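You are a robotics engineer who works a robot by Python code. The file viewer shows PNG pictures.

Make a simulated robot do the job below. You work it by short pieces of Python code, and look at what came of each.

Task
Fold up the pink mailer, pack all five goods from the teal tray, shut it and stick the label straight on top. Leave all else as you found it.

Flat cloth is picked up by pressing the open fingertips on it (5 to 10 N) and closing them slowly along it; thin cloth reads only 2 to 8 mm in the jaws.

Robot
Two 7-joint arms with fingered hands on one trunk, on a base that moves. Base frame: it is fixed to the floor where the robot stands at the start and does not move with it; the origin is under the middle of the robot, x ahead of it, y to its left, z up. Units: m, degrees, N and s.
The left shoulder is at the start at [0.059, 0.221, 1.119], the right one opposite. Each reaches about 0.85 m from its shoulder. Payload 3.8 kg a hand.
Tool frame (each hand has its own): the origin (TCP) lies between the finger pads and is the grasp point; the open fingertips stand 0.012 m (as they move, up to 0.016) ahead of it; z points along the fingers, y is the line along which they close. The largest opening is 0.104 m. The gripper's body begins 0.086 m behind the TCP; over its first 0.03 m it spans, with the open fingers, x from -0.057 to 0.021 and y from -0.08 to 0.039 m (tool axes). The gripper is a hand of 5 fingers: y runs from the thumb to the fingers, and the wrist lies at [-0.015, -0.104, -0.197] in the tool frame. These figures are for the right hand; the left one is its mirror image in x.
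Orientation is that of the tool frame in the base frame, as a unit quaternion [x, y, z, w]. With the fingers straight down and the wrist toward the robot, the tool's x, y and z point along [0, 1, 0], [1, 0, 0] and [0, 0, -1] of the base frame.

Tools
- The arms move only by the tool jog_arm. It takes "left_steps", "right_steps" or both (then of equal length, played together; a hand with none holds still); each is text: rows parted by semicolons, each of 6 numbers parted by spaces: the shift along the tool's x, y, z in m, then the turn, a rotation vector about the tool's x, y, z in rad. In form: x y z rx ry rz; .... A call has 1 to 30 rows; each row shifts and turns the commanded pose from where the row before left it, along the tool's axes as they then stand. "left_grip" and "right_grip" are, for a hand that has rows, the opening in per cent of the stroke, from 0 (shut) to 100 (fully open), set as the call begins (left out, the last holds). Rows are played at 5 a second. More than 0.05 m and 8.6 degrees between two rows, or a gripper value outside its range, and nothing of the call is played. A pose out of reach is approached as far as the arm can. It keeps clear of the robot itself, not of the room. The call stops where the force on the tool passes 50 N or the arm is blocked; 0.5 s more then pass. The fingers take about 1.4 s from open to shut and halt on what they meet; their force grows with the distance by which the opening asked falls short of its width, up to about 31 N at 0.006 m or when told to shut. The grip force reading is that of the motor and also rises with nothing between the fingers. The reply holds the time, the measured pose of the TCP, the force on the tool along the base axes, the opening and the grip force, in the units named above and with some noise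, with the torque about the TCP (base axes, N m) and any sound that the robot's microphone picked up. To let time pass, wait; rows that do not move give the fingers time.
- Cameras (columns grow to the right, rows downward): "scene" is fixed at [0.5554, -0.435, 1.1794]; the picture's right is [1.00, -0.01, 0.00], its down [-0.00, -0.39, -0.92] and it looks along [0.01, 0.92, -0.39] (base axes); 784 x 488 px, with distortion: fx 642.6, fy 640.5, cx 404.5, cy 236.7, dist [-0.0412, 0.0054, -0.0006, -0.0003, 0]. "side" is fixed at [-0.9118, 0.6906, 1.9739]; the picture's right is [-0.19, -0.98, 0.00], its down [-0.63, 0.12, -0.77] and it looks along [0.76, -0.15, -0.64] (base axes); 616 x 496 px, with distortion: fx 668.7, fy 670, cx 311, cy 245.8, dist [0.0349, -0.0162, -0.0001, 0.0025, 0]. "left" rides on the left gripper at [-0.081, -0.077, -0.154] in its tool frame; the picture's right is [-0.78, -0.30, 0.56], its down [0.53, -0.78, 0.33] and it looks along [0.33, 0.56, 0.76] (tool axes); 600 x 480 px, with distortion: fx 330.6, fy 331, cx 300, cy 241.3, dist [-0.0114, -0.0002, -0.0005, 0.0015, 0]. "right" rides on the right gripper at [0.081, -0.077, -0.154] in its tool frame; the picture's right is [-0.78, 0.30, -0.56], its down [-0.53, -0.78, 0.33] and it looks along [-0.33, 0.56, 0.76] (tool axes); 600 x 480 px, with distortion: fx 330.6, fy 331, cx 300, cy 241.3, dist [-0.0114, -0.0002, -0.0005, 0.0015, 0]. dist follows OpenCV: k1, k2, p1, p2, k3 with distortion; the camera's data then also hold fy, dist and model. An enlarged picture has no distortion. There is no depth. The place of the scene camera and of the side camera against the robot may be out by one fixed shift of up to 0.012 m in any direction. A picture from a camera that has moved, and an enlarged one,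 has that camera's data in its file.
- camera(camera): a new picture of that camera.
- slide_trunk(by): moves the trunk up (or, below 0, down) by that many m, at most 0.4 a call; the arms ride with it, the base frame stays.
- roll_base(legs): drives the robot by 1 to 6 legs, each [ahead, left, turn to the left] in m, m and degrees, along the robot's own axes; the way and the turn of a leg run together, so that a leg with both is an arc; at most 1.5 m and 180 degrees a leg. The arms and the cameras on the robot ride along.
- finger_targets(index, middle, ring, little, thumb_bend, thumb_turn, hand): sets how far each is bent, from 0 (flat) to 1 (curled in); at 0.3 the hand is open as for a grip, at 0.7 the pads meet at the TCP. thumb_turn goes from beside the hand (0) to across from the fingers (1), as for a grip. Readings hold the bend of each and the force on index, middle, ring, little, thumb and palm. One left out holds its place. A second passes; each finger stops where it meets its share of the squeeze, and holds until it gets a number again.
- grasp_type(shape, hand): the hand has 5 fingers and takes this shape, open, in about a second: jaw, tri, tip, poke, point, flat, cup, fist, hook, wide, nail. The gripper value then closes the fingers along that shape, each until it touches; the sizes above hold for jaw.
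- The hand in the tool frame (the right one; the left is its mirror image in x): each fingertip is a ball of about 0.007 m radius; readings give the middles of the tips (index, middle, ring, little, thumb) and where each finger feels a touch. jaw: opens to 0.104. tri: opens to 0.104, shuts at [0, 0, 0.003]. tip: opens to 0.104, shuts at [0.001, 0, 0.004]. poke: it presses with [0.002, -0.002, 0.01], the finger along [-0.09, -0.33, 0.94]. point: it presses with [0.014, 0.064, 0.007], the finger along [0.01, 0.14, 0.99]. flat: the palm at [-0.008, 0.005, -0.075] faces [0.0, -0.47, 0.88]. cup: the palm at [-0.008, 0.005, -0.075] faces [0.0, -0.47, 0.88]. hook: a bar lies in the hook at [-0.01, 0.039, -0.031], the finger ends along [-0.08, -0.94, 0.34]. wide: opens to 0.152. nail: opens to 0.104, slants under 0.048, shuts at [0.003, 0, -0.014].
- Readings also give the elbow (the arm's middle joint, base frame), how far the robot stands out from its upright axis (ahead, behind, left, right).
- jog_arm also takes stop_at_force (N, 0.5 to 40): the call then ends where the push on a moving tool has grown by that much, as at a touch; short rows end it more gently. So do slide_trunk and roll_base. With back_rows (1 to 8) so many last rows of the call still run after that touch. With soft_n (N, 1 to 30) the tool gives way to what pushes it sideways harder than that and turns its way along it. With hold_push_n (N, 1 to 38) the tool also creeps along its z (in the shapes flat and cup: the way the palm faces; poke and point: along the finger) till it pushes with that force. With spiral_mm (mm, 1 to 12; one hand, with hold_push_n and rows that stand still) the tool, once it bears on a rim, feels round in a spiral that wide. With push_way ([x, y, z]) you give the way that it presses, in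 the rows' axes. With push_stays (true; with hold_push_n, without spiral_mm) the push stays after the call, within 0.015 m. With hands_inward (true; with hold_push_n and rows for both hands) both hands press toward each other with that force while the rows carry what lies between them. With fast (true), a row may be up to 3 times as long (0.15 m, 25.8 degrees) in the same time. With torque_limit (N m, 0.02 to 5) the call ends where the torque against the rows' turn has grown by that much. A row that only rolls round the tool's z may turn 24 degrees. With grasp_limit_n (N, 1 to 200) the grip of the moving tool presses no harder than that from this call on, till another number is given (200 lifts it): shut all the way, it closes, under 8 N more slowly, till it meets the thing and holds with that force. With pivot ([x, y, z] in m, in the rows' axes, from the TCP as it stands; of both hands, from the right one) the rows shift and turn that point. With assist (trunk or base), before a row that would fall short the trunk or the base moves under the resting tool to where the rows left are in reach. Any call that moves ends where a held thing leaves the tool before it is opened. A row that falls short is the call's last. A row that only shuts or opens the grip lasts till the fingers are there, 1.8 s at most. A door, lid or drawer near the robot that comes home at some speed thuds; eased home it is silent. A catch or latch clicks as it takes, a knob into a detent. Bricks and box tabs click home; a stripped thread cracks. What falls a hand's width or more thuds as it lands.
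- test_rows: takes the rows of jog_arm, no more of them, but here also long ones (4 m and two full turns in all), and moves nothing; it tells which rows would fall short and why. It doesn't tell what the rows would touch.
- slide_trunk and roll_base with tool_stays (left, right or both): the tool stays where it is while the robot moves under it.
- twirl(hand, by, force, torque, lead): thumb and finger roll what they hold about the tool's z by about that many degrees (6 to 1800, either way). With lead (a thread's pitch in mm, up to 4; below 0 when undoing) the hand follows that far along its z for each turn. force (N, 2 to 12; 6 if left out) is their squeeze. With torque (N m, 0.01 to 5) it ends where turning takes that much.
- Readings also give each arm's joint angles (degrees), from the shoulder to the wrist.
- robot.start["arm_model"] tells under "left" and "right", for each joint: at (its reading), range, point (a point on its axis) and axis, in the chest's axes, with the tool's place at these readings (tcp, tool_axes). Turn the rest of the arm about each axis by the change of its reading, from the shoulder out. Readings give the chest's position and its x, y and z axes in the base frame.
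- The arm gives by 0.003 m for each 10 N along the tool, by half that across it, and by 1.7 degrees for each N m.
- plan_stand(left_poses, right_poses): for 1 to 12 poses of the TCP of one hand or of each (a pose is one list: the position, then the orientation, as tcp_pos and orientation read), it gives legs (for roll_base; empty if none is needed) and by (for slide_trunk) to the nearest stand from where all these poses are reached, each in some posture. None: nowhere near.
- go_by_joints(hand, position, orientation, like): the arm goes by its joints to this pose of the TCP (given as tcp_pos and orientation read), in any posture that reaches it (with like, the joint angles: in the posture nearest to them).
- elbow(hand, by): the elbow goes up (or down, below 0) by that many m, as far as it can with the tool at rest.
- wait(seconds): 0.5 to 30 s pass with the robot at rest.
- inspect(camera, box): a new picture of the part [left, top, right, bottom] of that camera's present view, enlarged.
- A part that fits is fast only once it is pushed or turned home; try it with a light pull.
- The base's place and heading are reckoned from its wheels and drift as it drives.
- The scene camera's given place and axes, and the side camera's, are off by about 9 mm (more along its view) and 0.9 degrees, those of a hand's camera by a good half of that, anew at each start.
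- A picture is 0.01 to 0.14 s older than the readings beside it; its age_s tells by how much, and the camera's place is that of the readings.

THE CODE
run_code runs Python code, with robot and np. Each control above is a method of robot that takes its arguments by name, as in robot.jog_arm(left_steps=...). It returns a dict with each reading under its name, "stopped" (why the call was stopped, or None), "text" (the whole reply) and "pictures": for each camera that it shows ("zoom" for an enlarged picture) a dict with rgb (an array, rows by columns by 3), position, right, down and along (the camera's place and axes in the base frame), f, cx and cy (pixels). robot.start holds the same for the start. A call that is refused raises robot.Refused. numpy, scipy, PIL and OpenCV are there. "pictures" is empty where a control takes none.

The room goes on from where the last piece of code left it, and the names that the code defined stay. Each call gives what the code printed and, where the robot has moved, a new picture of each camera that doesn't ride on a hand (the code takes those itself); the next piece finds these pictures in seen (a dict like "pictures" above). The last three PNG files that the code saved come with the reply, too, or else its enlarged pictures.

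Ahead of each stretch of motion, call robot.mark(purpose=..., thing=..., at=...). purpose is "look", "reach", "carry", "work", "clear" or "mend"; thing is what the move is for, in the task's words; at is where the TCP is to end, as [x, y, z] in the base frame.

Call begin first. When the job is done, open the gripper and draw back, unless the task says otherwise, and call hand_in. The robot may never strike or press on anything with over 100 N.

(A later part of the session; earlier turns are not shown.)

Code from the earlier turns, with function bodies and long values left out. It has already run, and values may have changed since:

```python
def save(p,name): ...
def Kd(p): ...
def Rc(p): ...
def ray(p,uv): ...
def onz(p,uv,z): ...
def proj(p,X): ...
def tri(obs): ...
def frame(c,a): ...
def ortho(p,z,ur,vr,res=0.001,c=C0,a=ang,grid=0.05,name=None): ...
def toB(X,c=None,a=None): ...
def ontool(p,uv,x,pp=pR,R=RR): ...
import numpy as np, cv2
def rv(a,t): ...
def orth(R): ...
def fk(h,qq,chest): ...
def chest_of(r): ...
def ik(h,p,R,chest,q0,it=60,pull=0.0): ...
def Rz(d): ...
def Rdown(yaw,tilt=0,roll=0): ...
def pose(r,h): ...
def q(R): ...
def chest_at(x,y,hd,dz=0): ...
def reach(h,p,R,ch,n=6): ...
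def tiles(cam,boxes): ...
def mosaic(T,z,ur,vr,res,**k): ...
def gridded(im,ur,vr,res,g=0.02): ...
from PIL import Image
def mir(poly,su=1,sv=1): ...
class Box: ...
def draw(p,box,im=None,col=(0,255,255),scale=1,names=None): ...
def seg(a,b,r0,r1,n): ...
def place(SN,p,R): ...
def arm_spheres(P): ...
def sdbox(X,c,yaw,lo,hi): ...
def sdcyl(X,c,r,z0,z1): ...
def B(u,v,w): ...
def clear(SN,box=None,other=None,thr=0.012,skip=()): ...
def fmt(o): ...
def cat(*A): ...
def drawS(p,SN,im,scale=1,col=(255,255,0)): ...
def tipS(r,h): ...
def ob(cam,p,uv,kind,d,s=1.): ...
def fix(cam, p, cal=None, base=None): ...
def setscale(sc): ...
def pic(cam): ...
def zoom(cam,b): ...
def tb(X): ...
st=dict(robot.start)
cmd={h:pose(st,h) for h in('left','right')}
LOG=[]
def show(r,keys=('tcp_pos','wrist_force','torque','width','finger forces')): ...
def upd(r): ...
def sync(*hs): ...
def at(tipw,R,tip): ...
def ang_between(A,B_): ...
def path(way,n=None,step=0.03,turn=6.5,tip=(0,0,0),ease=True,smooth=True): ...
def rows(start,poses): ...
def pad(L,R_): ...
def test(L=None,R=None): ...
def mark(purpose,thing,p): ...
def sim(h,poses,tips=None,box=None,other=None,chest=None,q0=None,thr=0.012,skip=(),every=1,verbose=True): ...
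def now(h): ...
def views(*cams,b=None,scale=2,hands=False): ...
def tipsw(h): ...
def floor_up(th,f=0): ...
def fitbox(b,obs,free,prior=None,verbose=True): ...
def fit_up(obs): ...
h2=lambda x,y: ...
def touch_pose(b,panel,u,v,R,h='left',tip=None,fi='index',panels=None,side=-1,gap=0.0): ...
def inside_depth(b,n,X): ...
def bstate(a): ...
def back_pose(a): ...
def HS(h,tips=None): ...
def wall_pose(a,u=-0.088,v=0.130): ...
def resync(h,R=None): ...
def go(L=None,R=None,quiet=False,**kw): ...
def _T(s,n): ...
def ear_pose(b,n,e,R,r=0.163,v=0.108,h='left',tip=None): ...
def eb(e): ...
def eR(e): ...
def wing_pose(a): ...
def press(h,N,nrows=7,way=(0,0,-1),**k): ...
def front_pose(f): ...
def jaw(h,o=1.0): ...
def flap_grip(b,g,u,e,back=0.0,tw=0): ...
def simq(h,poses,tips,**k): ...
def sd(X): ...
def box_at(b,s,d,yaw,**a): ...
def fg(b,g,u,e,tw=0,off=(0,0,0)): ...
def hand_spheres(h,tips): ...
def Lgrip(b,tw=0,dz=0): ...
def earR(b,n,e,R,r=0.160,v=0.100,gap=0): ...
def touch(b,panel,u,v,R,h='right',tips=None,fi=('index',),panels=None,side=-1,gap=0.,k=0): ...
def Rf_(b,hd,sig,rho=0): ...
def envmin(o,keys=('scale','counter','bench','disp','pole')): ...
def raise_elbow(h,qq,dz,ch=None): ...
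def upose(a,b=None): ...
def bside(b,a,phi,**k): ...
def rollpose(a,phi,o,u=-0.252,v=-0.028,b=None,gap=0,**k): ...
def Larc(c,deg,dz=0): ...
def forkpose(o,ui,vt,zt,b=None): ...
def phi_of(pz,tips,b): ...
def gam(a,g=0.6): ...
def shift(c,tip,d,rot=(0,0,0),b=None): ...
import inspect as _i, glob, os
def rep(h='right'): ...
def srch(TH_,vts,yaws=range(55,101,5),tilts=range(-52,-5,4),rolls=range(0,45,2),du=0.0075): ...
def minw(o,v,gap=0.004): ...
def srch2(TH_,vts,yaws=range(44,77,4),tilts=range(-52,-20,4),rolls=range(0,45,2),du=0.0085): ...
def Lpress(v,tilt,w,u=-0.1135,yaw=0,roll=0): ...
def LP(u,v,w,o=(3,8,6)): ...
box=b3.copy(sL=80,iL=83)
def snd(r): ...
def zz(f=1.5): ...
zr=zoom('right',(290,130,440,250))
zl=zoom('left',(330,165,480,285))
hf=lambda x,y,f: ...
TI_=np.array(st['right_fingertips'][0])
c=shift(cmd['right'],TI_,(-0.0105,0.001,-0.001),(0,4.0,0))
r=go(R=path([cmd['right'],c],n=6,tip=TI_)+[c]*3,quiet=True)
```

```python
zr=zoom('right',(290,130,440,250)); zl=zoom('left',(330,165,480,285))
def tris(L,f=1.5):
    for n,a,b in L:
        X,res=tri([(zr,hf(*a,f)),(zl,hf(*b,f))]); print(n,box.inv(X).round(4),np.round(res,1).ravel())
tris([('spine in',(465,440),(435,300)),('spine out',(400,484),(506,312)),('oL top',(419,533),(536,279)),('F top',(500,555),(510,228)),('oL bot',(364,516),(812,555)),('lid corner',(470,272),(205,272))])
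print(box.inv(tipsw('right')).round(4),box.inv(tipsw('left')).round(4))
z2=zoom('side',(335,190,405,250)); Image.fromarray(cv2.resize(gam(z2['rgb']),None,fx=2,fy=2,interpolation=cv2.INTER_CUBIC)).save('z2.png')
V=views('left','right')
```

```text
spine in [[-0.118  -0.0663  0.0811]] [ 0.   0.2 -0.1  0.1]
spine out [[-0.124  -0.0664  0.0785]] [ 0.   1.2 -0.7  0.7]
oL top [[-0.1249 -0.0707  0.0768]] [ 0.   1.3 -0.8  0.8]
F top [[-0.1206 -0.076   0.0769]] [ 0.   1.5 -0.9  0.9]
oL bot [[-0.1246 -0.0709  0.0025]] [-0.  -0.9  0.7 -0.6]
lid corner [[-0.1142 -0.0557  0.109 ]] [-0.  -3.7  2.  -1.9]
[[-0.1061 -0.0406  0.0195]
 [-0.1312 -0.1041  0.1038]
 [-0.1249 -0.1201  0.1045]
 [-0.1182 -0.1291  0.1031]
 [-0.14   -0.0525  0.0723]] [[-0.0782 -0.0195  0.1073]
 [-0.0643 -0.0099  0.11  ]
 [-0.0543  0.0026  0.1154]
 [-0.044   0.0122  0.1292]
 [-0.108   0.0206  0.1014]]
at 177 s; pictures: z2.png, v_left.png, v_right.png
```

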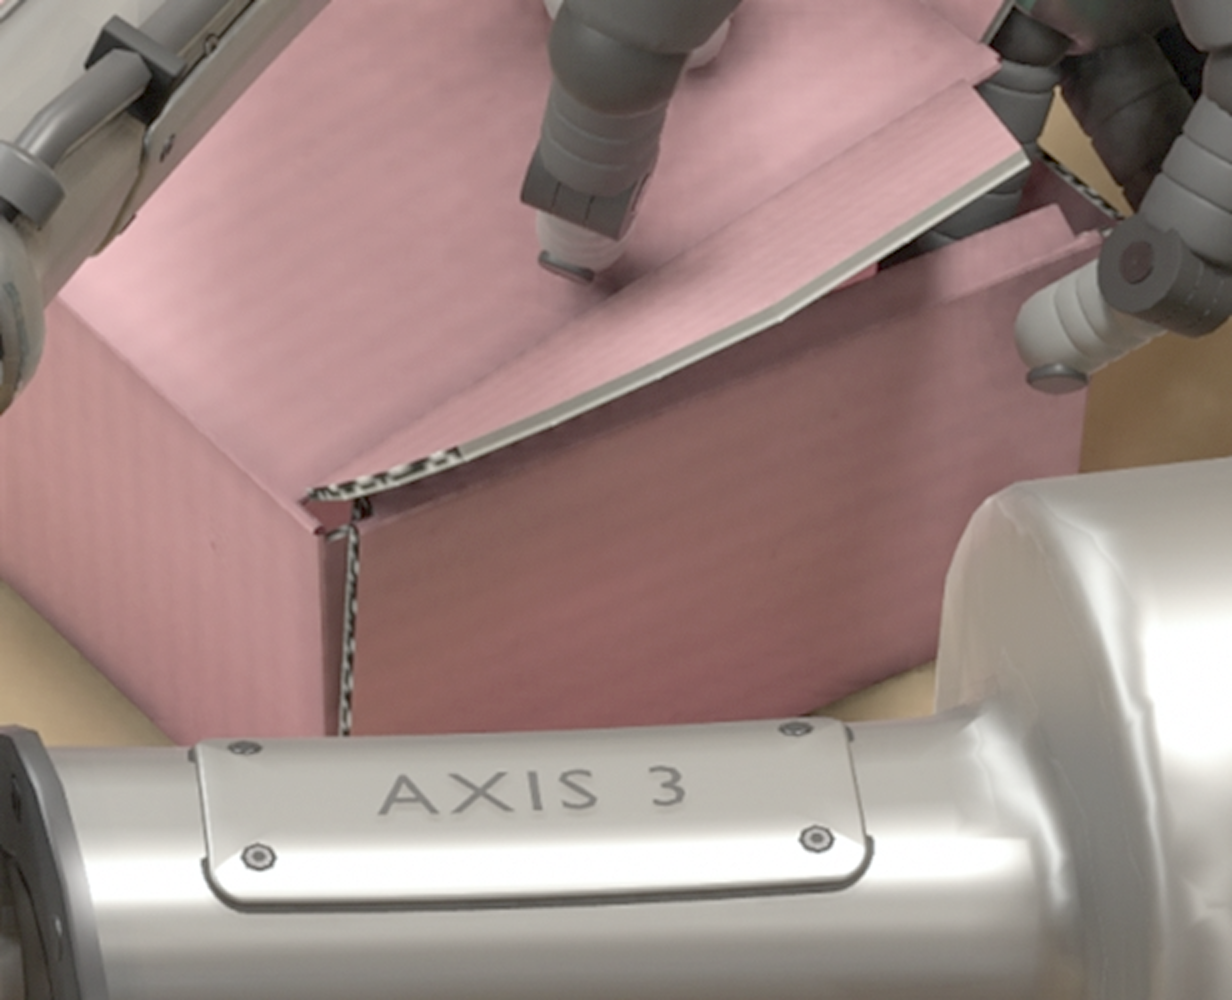

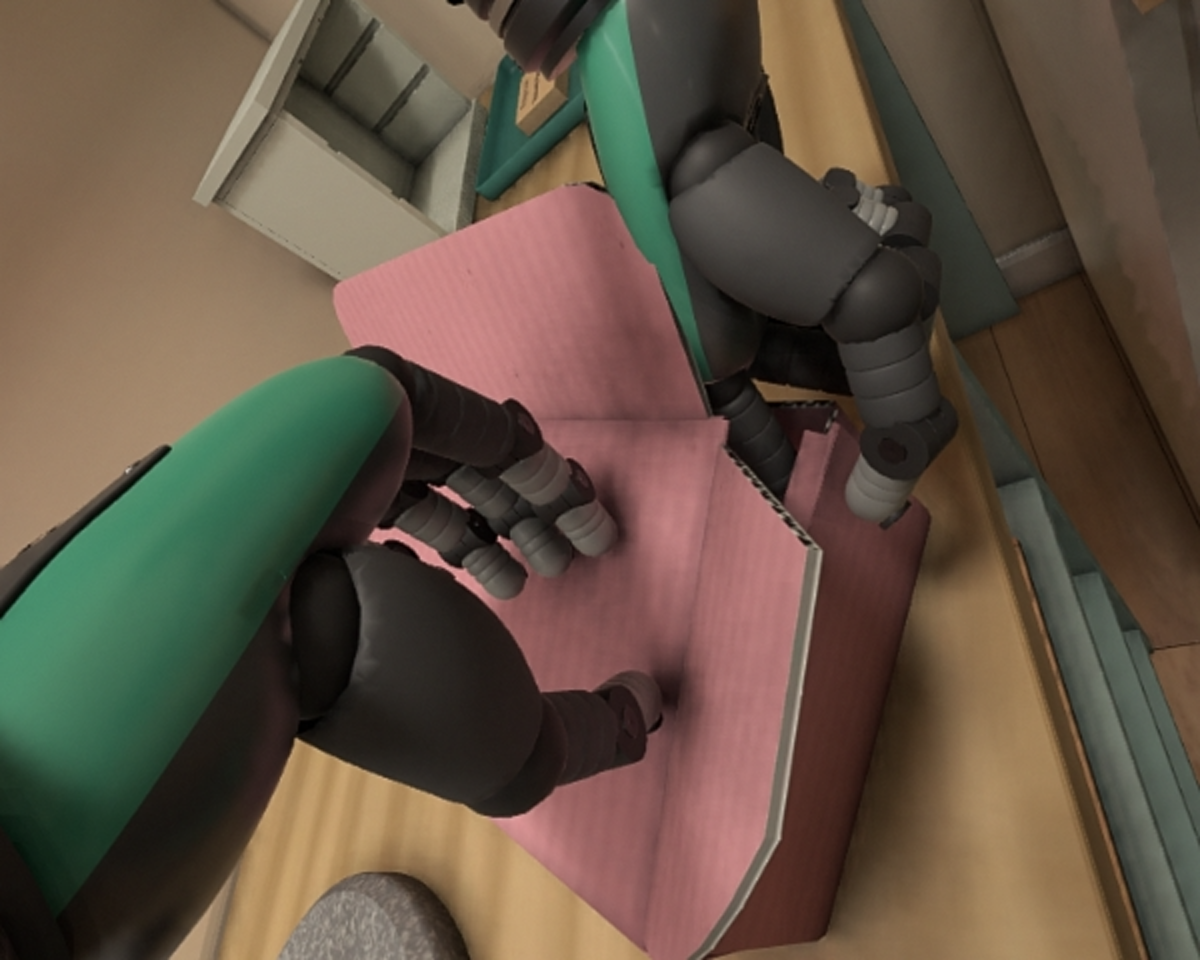

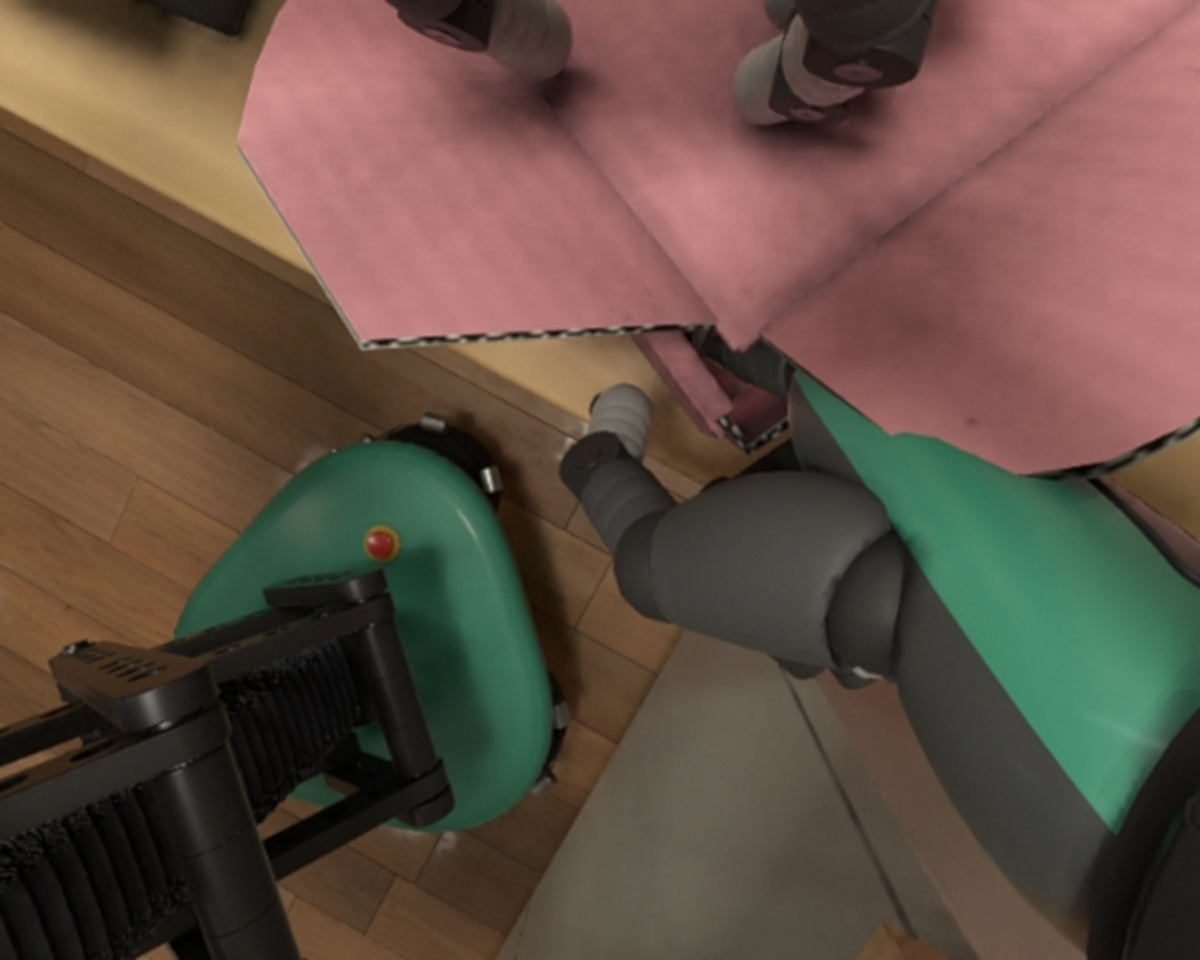

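```python
box.c=box.P(-0.005,0.001,0)
TI_=np.array(st['right_fingertips'][0])
c=shift(cmd['right'],TI_,(-0.006,0.0,-0.001),(0,2.0,0)); cl=(cmd['left'][0]+box.R@np.array([0.002,0,-0.003]),cmd['left'][1])
r=go(L=path([cmd['left'],cl],n=5)+[cl]*4,R=path([cmd['right'],c],n=5,tip=TI_)+[c]*4,quiet=True); print(r['stopped']); snd(r); print(st['right_bend'],st['right_fingertips'][0]); rep(); print(st['left_finger forces']); zz()
```

```text
None
[0.03, 1.0, 1.0, 1.0, 1.0, 0.78] [0.0106, 0.0919, -0.0194]
right tip [-0.1041 -0.0429  0.0177] F box [ 3.1 -3.4 -2. ] ff [4.4, 0.0, 0.1, 0.0, 0.1, 6.0] touch [0.0141, 0.0747, -0.0253] Ltq [-0.12, -0.13, -0.04] LF [-2.4  3.1  7.2] snd []
[8.3, 0.0, 0.0, 0.0, 0.0, 0.1]
at 179 s; pictures: scene, side, zr.png, zl.png
```

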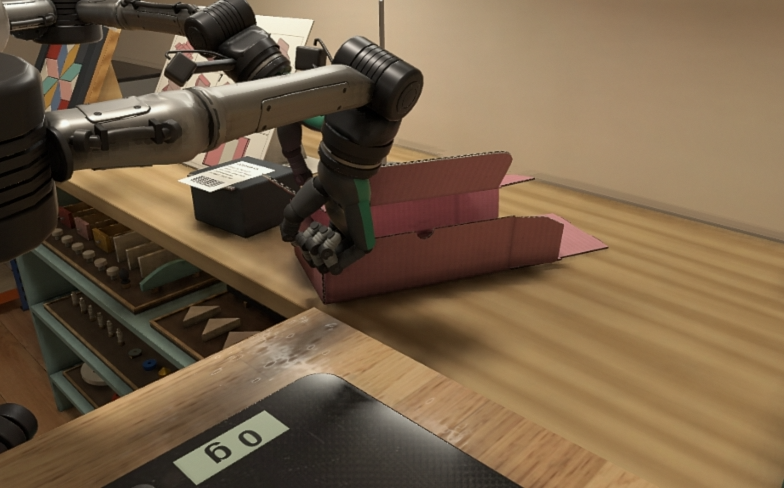

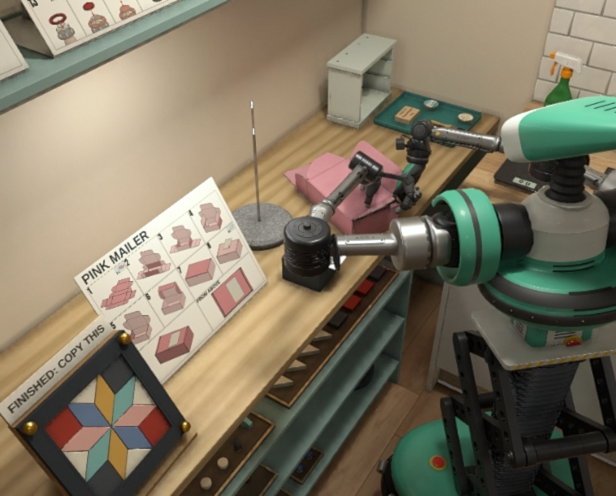

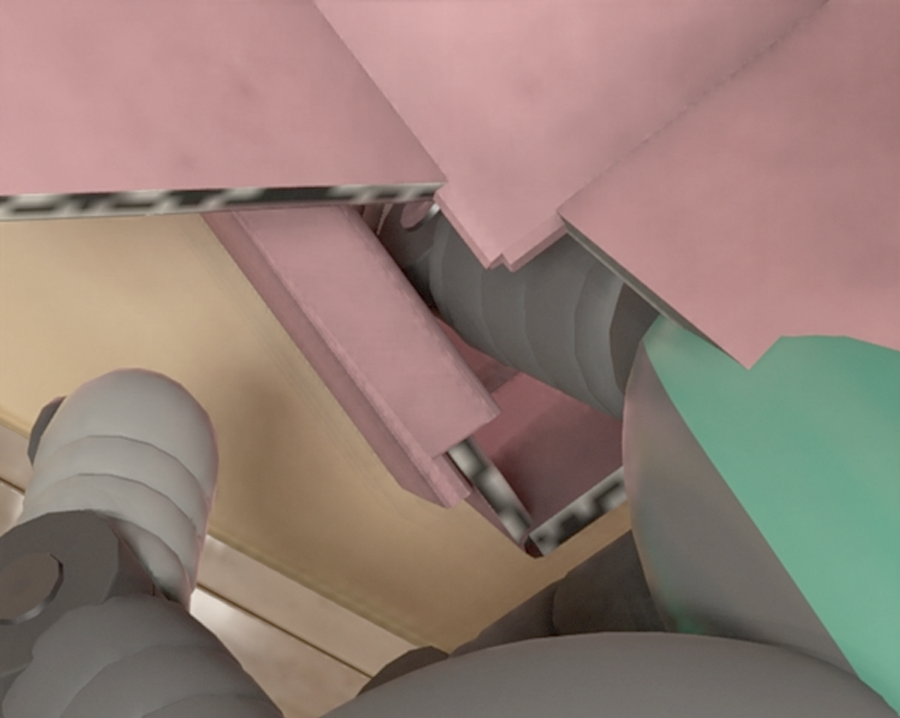

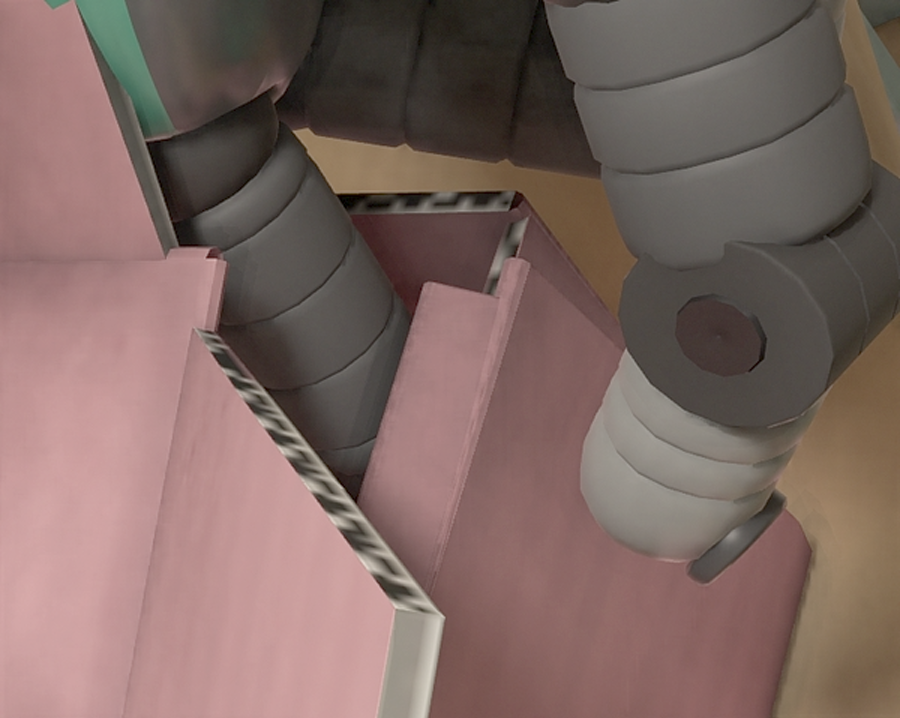

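```python
zr=zoom('right',(290,130,440,250)); zl=zoom('left',(330,165,480,285))
tris([('spine in',(498,413),(425,283)),('spine out',(432,456),(497,295)),('oL top',(451,506),(530,262)),('F top',(531,530),(507,208)),('oL bot',(400,485),(812,545)),('lid corner',(497,266),(222,262))])
p,R=pose(st,'right'); print('touch',box.inv(p+R@np.array(st['right_touch'][0])).round(4)); print(box.inv(tipsw('right')).round(4),box.inv(tipsw('left')).round(4))
p,R=pose(st,'left'); print('thumb open',box.inv(p+R@np.array([0,-0.053,0.003])).round(4))
```

```text
spine in [[-0.1131 -0.0678  0.0811]] [ 0.1  8.4 -5.1  5.1]
spine out [[-0.1193 -0.0678  0.0785]] [ 0.1  9.6 -6.2  6.1]
oL top [[-0.1203 -0.0722  0.0765]] [ 0.1  9.8 -6.3  6.4]
F top [[-0.1162 -0.0777  0.0767]] [ 0.  10.7 -6.6  6.9]
oL bot [[-0.1204 -0.0721  0.0018]] [ 0.1  5.4 -4.2  3.8]
lid corner [[-0.1096 -0.0581  0.1055]] [ 0.1  6.9 -3.8  3.7]
touch [[-0.1107 -0.0475  0.0344]]
[[-0.1041 -0.0429  0.0177]
 [-0.1284 -0.1056  0.1023]
 [-0.1222 -0.1215  0.1028]
 [-0.1156 -0.1306  0.101 ]
 [-0.1382 -0.0538  0.0712]] [[-0.0716 -0.0218  0.1037]
 [-0.0586 -0.0107  0.1059]
 [-0.0486  0.0019  0.1113]
 [-0.0383  0.0115  0.1251]
 [-0.1022  0.0199  0.0973]]
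thumb open [[-0.1203  0.0382  0.0938]]
at 179 s; pictures: 457_zoom.png, 459_zoom.png
```

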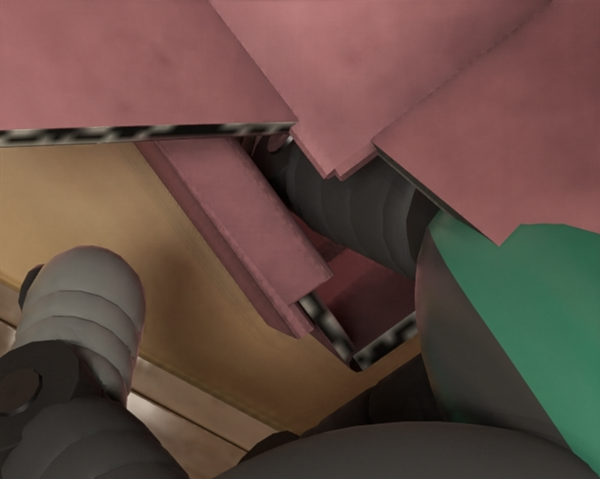

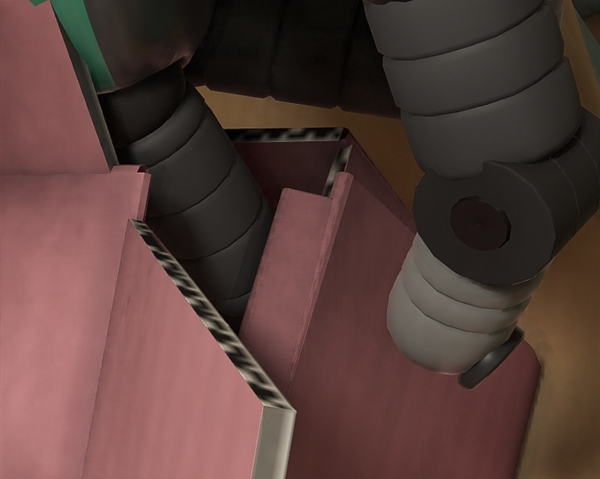

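```python
mark('work','pink mailer: press the top of the left wall down',cmd['left'][0])
r=upd(robot.finger_targets(thumb_bend=0.33,hand='left')); print(r['stopped']); snd(r); print(st['left_bend'],st['left_fingertips'][4],st['left_finger forces'],box.inv(tipsw('left')).round(4)); rep(); zz()
print([ (k,v) for k,v in r.items() if k not in robot.start and k!='pictures'])
V=views('left')
```

```text
None
[0.54, 0.56, 0.56, 0.56, 0.06, 1.0] [0.0085, -0.0636, -0.003] [7.0, 0.0, 0.1, 0.0, 5.2, 0.1] [[-0.0699 -0.0232  0.104 ]
 [-0.0582 -0.0109  0.1061]
 [-0.0482  0.0016  0.1117]
 [-0.0379  0.011   0.1256]
 [-0.1221  0.052   0.0997]]
right tip [-0.1059 -0.0434  0.0178] F box [ 2.  -3.1 -1.6] ff [3.4, 0.1, 0.0, 0.0, 0.0, 4.5] touch [0.0128, 0.0869, -0.0138] Ltq [-0.01, 0.02, -0.3] LF [2.5 2.3 9.4] snd []
[('left_mean force', [-0.83, 2.14, 8.62]), ('left_touch', [[-0.0094, 0.0295, 0.0117], None, None, None, [0.0057, -0.07, 0.0057]]), ('right_mean force', [2.89, -2.25, -1.55]), ('right_touch', [[0.0128, 0.0869, -0.0138], None, None, None, None])]
at 181 s; pictures: scene, side, zr.png, zl.png, v_left.png
```

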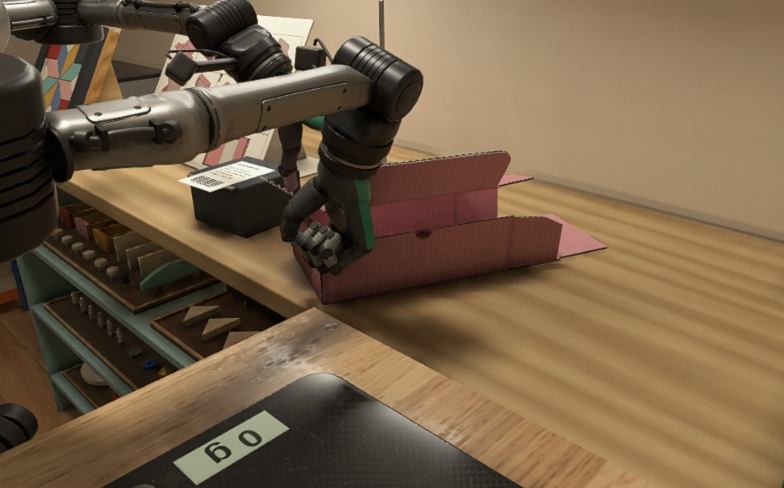

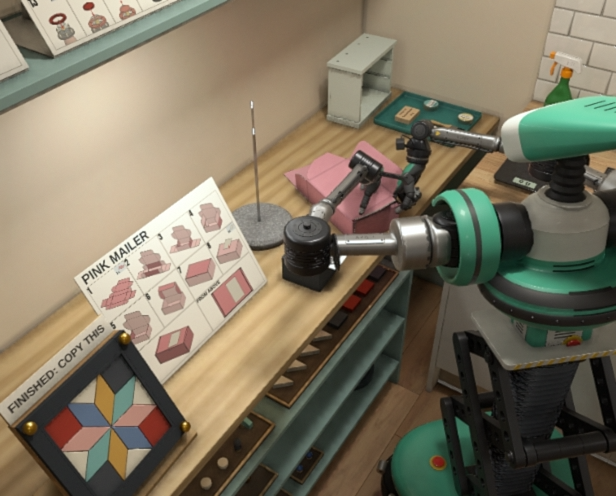

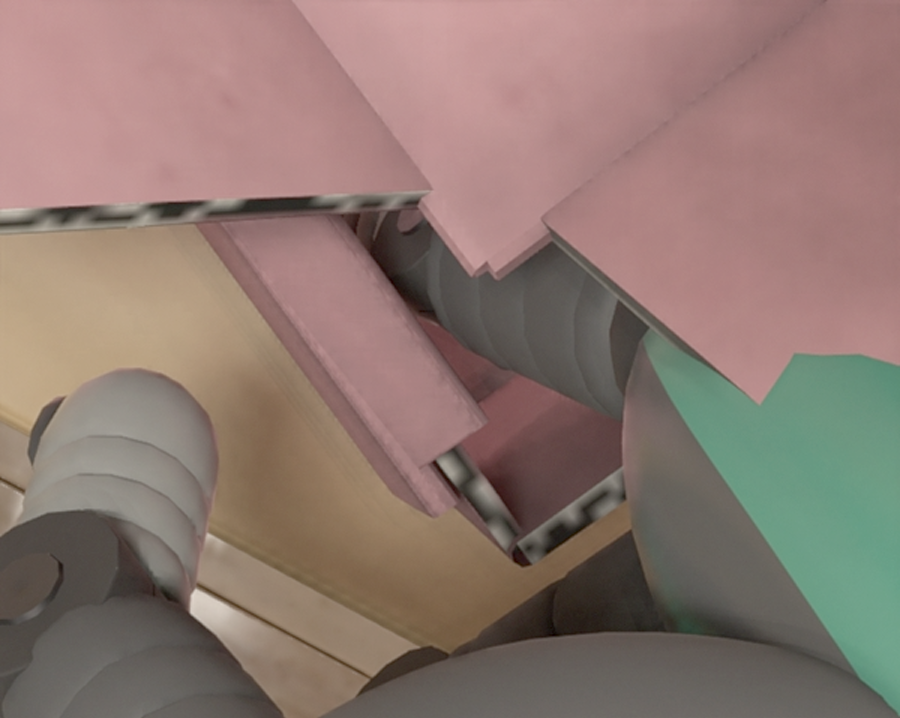

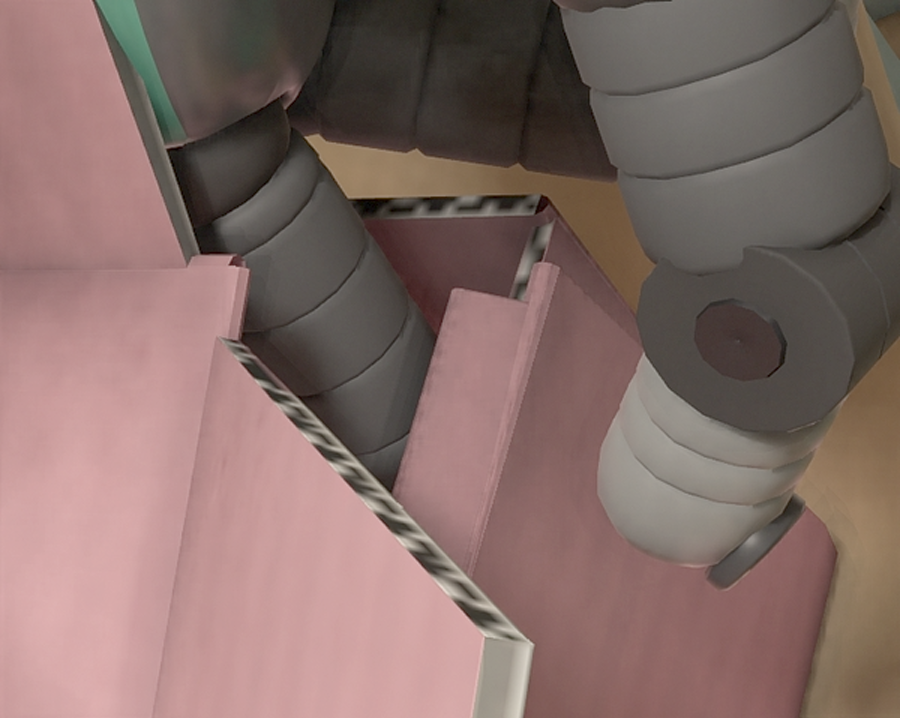

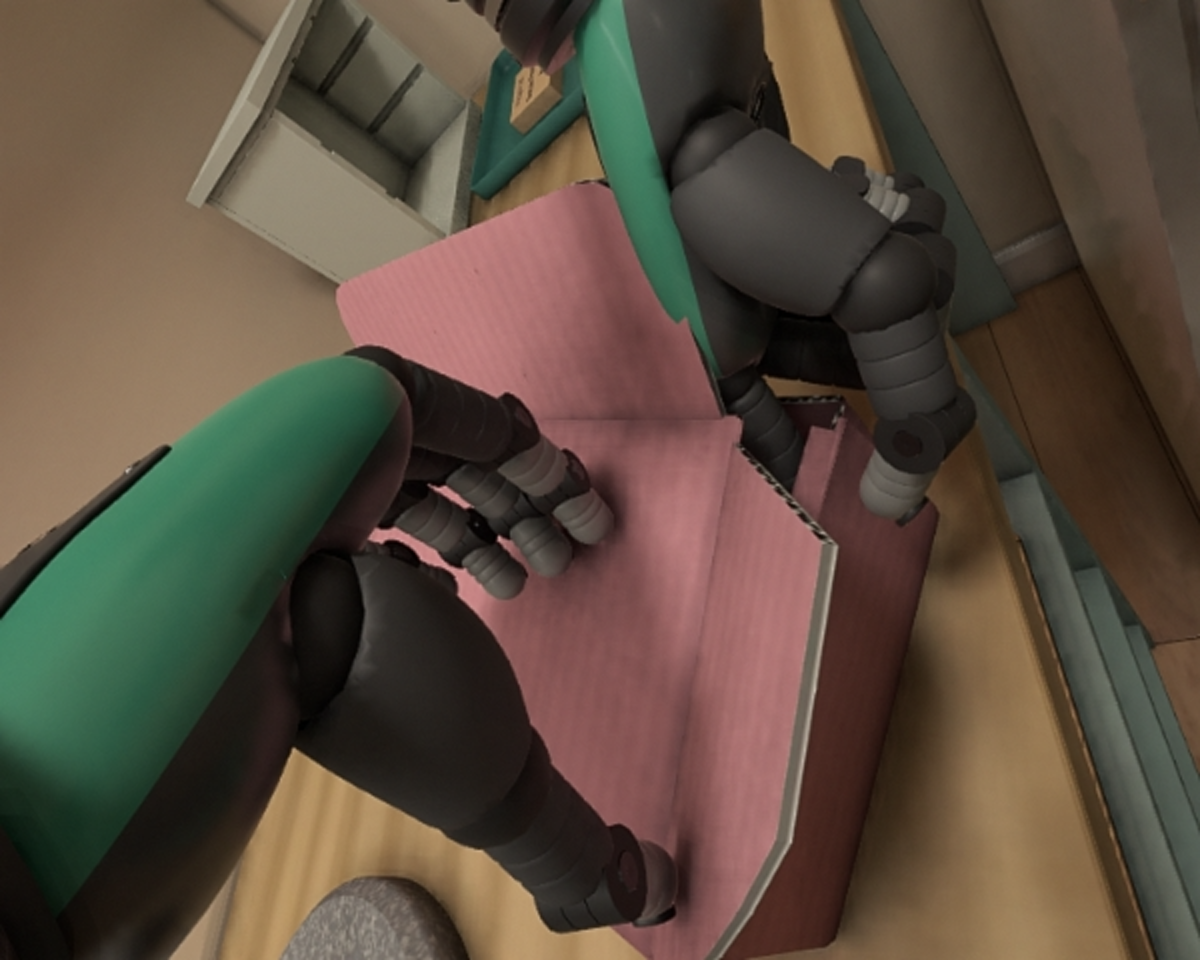

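```python
TLi=np.array(st['left_fingertips'][0]); d=box.inv(tipsw('left'))[4]-box.inv(tipsw('left'))[0]; ax=np.cross([0,0,1],d); ax/=np.linalg.norm(ax); print(ax)
cl=shift(cmd['left'],TLi,(0.0005,-0.0005,0),ax*6.5)
print(box.inv(cl[0]+cl[1]@np.array(st['left_fingertips'][4])),box.inv(cmd['left'][0]+cmd['left'][1]@np.array(st['left_fingertips'][4])))
simq('left',[cl],st['left_fingertips'],other=now('right'),thr=0.02)
r=go(L=path([cmd['left'],cl],n=6,tip=TLi)+[cl]*3,quiet=True); print(r['stopped']); snd(r); print(st['left_bend'],st['left_fingertips'][4],st['left_finger forces'],box.inv(tipsw('left')).round(4)); rep(); zz()
V=views('left')
```

```text
[-0.8216 -0.57    0.    ]
[[-0.12    0.0516  0.0853]] [[-0.1211  0.0529  0.0956]]
   0   ('q', [81.0, 92.0, -78.0, 130.0, 63.0, -37.0, 24.0], 'elb', [-0.39, 0.37, 0.3])
None
[0.53, 0.56, 0.56, 0.56, 0.0, 1.0] [0.0108, -0.0681, -0.0049] [6.2, 0.0, 0.0, 0.0, 14.5, 0.0] [[-0.0678 -0.0254  0.1088]
 [-0.0586 -0.0112  0.1102]
 [-0.0488  0.0016  0.1153]
 [-0.0391  0.012   0.129 ]
 [-0.1234  0.0564  0.097 ]]
right tip [-0.1066 -0.0431  0.0195] F box [ 2.1 -2.1 -1.3] ff [3.4, 0.1, 0.0, 0.0, 0.0, 3.0] touch [0.0113, 0.0874, -0.014] Ltq [0.48, 0.74, -0.24] LF [ 1.9  1.3 20.9] snd []
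at 182 s; pictures: scene, side, zr.png, zl.png, v_left.png
```

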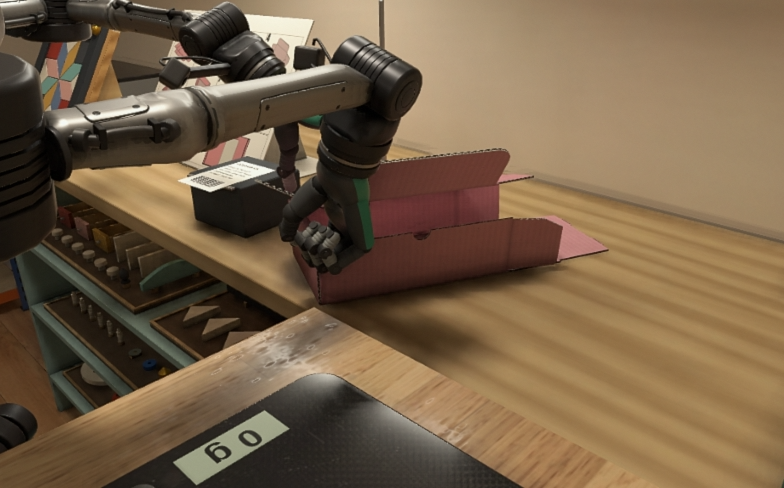

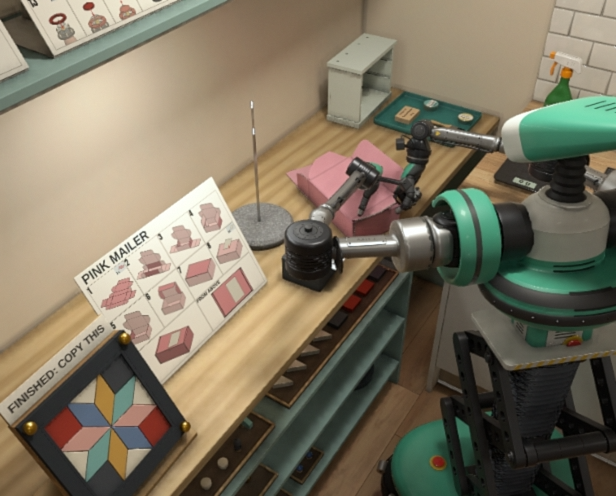

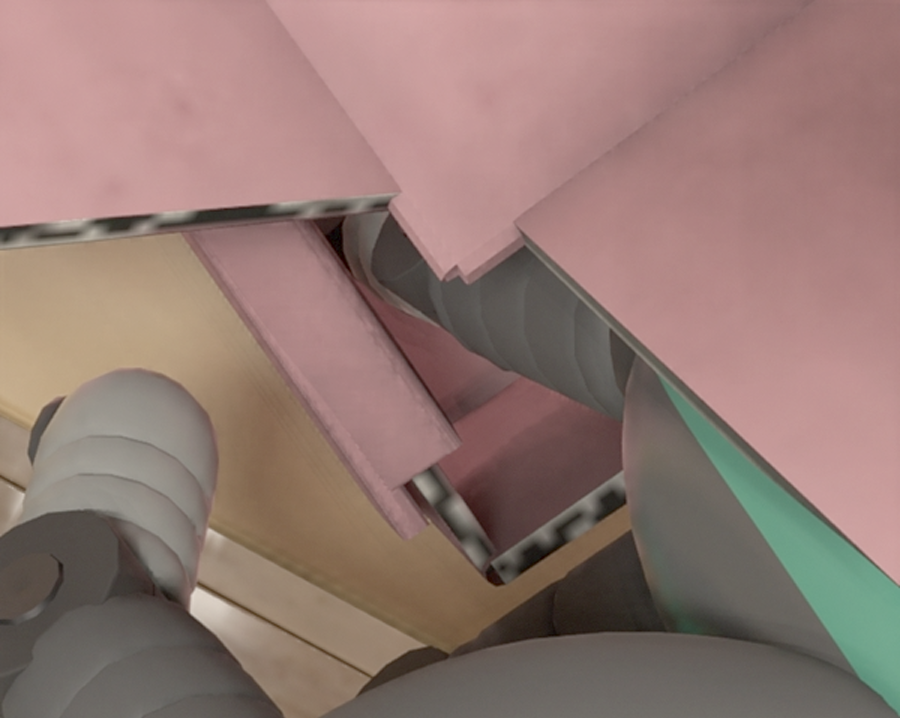

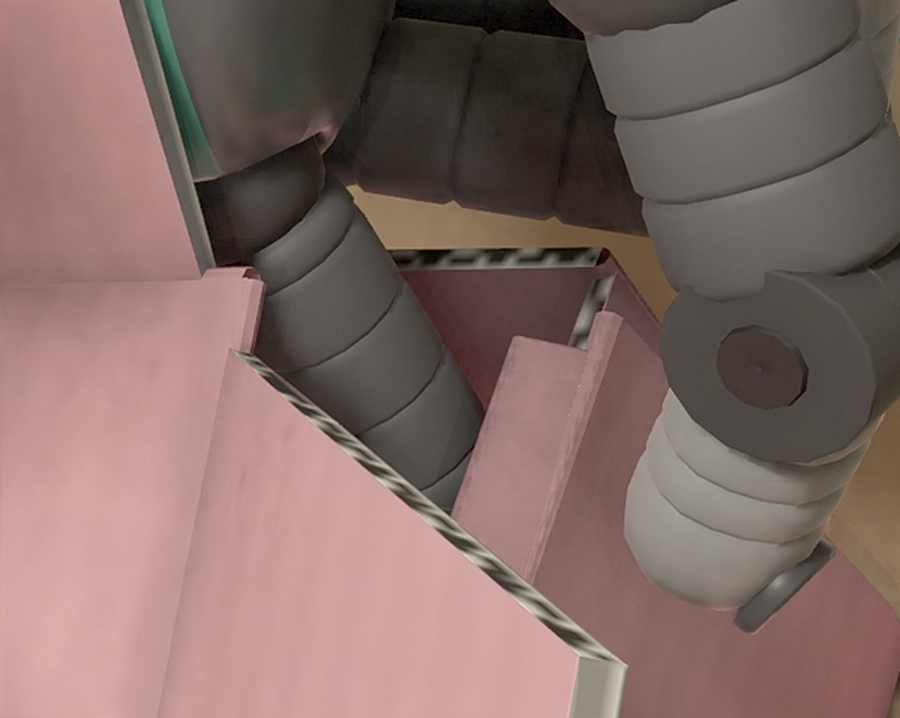

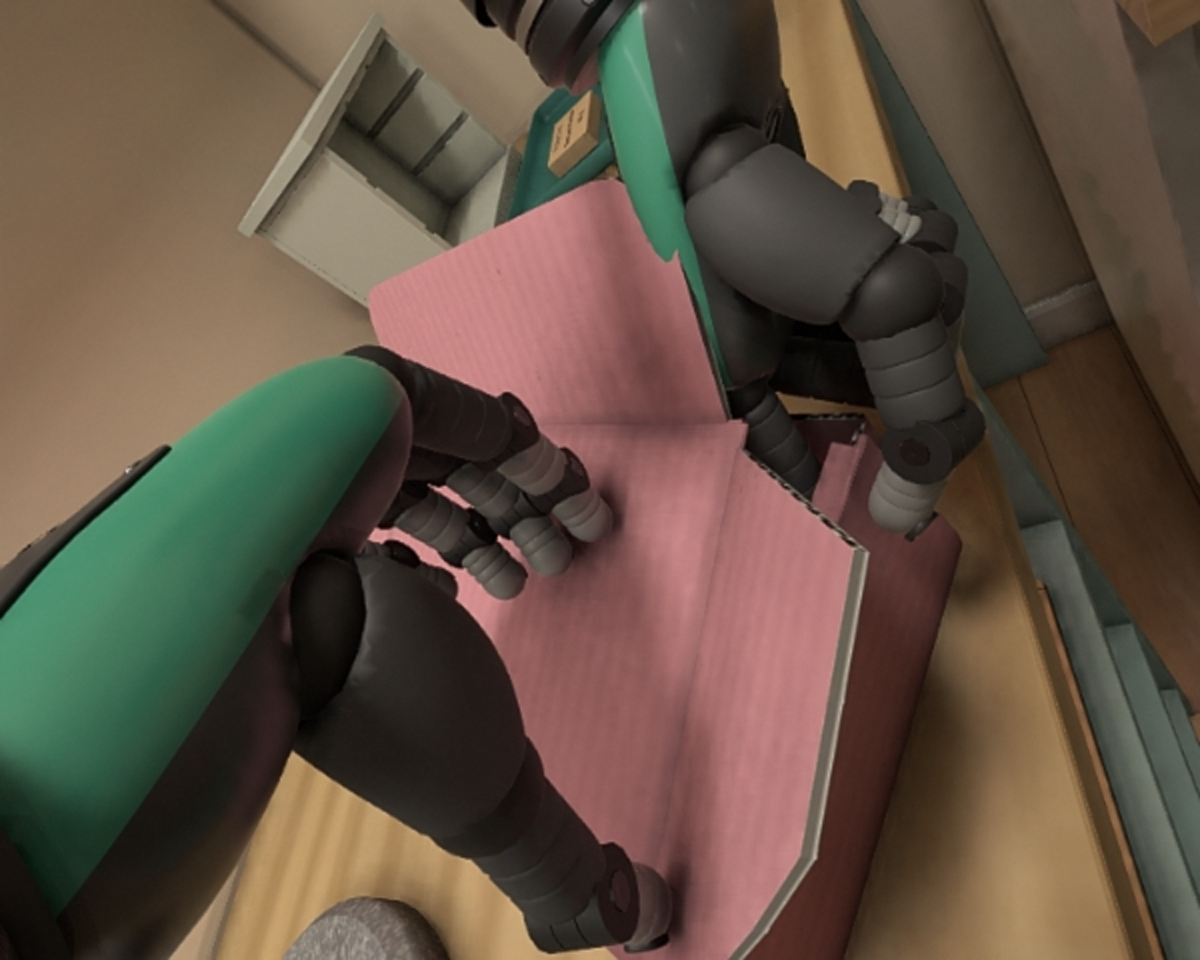

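```python
zr=zoom('right',(290,130,440,250)); zl=zoom('left',(330,165,480,285))
tris([('spine in',(460,446),(514,337)),('spine out',(392,488),(587,350)),('oL top',(410,540),(622,316)),('F top',(493,560),(597,264)),('lid corner',(452,278),(260,282))])
p,R=pose(st,'right'); print('touch',box.inv(p+R@np.array(st['right_touch'][0])).round(4))
TI_=np.array(st['right_fingertips'][0])
c=shift(cmd['right'],TI_,(-0.0055,0.0,-0.001),(0,2.0,0))
r=go(R=path([cmd['right'],c],n=5,tip=TI_)+[c]*3,quiet=True); print(r['stopped']); snd(r); print(st['right_bend'],st['right_fingertips'][0]); rep(); print(st['left_finger forces']); zz()
print([ (k,v) for k,v in r.items() if k not in robot.start and k!='pictures'])
```

```text
spine in [[-0.1178 -0.0682  0.0793]] [-0.2  6.4 -4.2  3.8]
spine out [[-0.1242 -0.0681  0.0771]] [-0.2  7.2 -4.9  4.5]
oL top [[-0.1254 -0.0726  0.0754]] [-0.3  7.3 -5.   4.7]
F top [[-0.121  -0.0781  0.0753]] [-0.4  9.2 -6.1  5.8]
lid corner [[-0.1139 -0.057   0.1099]] [-0.1  5.  -2.9  2.5]
touch [[-0.112  -0.0437  0.0193]]
None
[0.03, 1.0, 1.0, 1.0, 1.0, 0.78] [0.0111, 0.0912, -0.019]
right tip [-0.1104 -0.0425  0.0181] F box [ 3.3 -1.5 -1. ] ff [5.0, 0.0, 0.0, 0.1, 0.0, 3.2] touch [0.0112, 0.0879, -0.0149] Ltq [0.49, 0.66, -0.29] LF [ 2.   1.9 20.4] snd []
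[6.3, 0.0, 0.0, 0.0, 14.0, 0.0]
[('left_mean force', [1.16, 2.5, 20.36]), ('left_touch', [[-0.0094, 0.0301, 0.0124], None, None, None, [0.0084, -0.0761, 0.001]]), ('right_mean force', [3.6, -0.35, -1.05]), ('right_touch', [[0.0112, 0.0879, -0.0149], None, None, None, None]), ("right joints allow a turn about the tool's z of", [30.0, -10.0])]
at 184 s; pictures: scene, side, zr.png, zl.png
```

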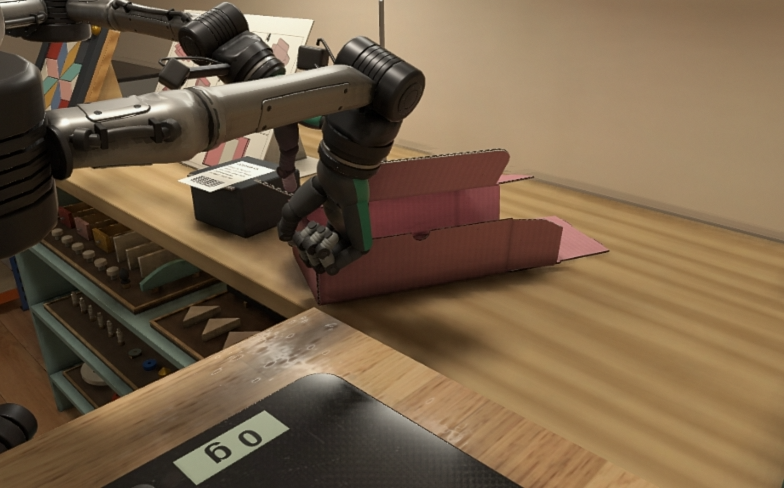

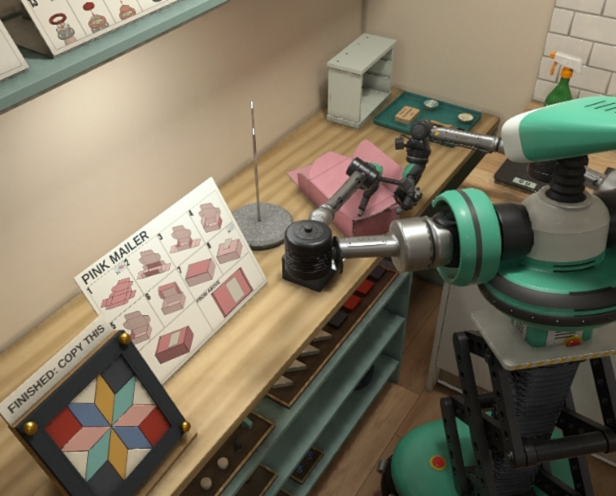

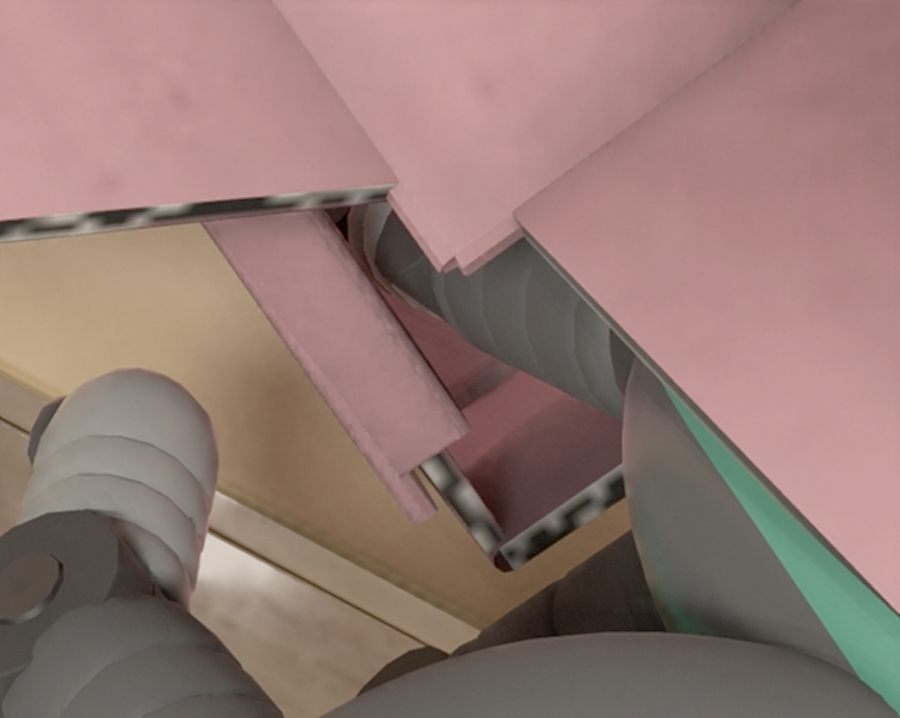

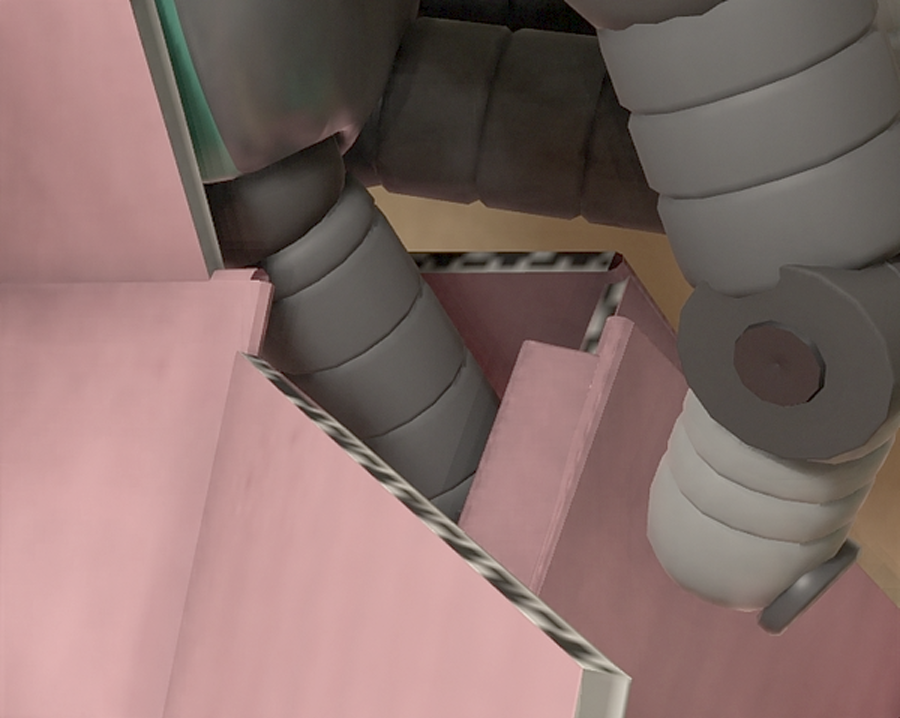

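```python
c=shift(cmd['right'],TI_,(-0.0045,0.0,-0.001),(0,2.0,0))
r=go(R=path([cmd['right'],c],n=5,tip=TI_)+[c]*3,quiet=True); print(r['stopped']); snd(r); print(st['right_bend'],st['right_fingertips'][0]); rep(); print(st['left_finger forces']); zz()
print([ (k,v) for k,v in r.items() if k not in robot.start and k!='pictures'])
print(set(k for l in LOG for k in l)-set(robot.start))
```

```text
None
[0.02, 1.0, 1.0, 1.0, 1.0, 0.78] [0.0107, 0.0927, -0.0206]
right tip [-0.11   -0.0424  0.0186] F box [ 5.3 -3.3  0.5] ff [6.7, 0.1, 0.0, 0.0, 0.1, 3.4] touch [0.0118, 0.0905, -0.0155] Ltq [0.47, 0.66, -0.34] LF [ 1.9  1.9 19.9] snd []
[6.5, 0.0, 0.1, 0.0, 14.1, 0.0]
[('left_mean force', [0.64, 3.03, 20.13]), ('left_touch', [[-0.0102, 0.0296, 0.0116], None, None, None, [0.0088, -0.0758, 0.001]]), ('right_mean force', [6.07, -1.29, 0.48]), ('right_touch', [[0.0118, 0.0905, -0.0155], None, None, None, None]), ("right joints allow a turn about the tool's z of", [30.0, -10.0])]
{'stopped in row 7 (left hand)', 'right_touch', 'left_touch', 'left_still pressing with', 'right_mean force', "left joints allow a turn about the tool's z of", 'stopped in row 2 (right hand)', "right joints allow a turn about the tool's z of", 'right_still pressing with', 'left_mean force'}
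at 186 s; pictures: scene, side, zr.png, zl.png
```

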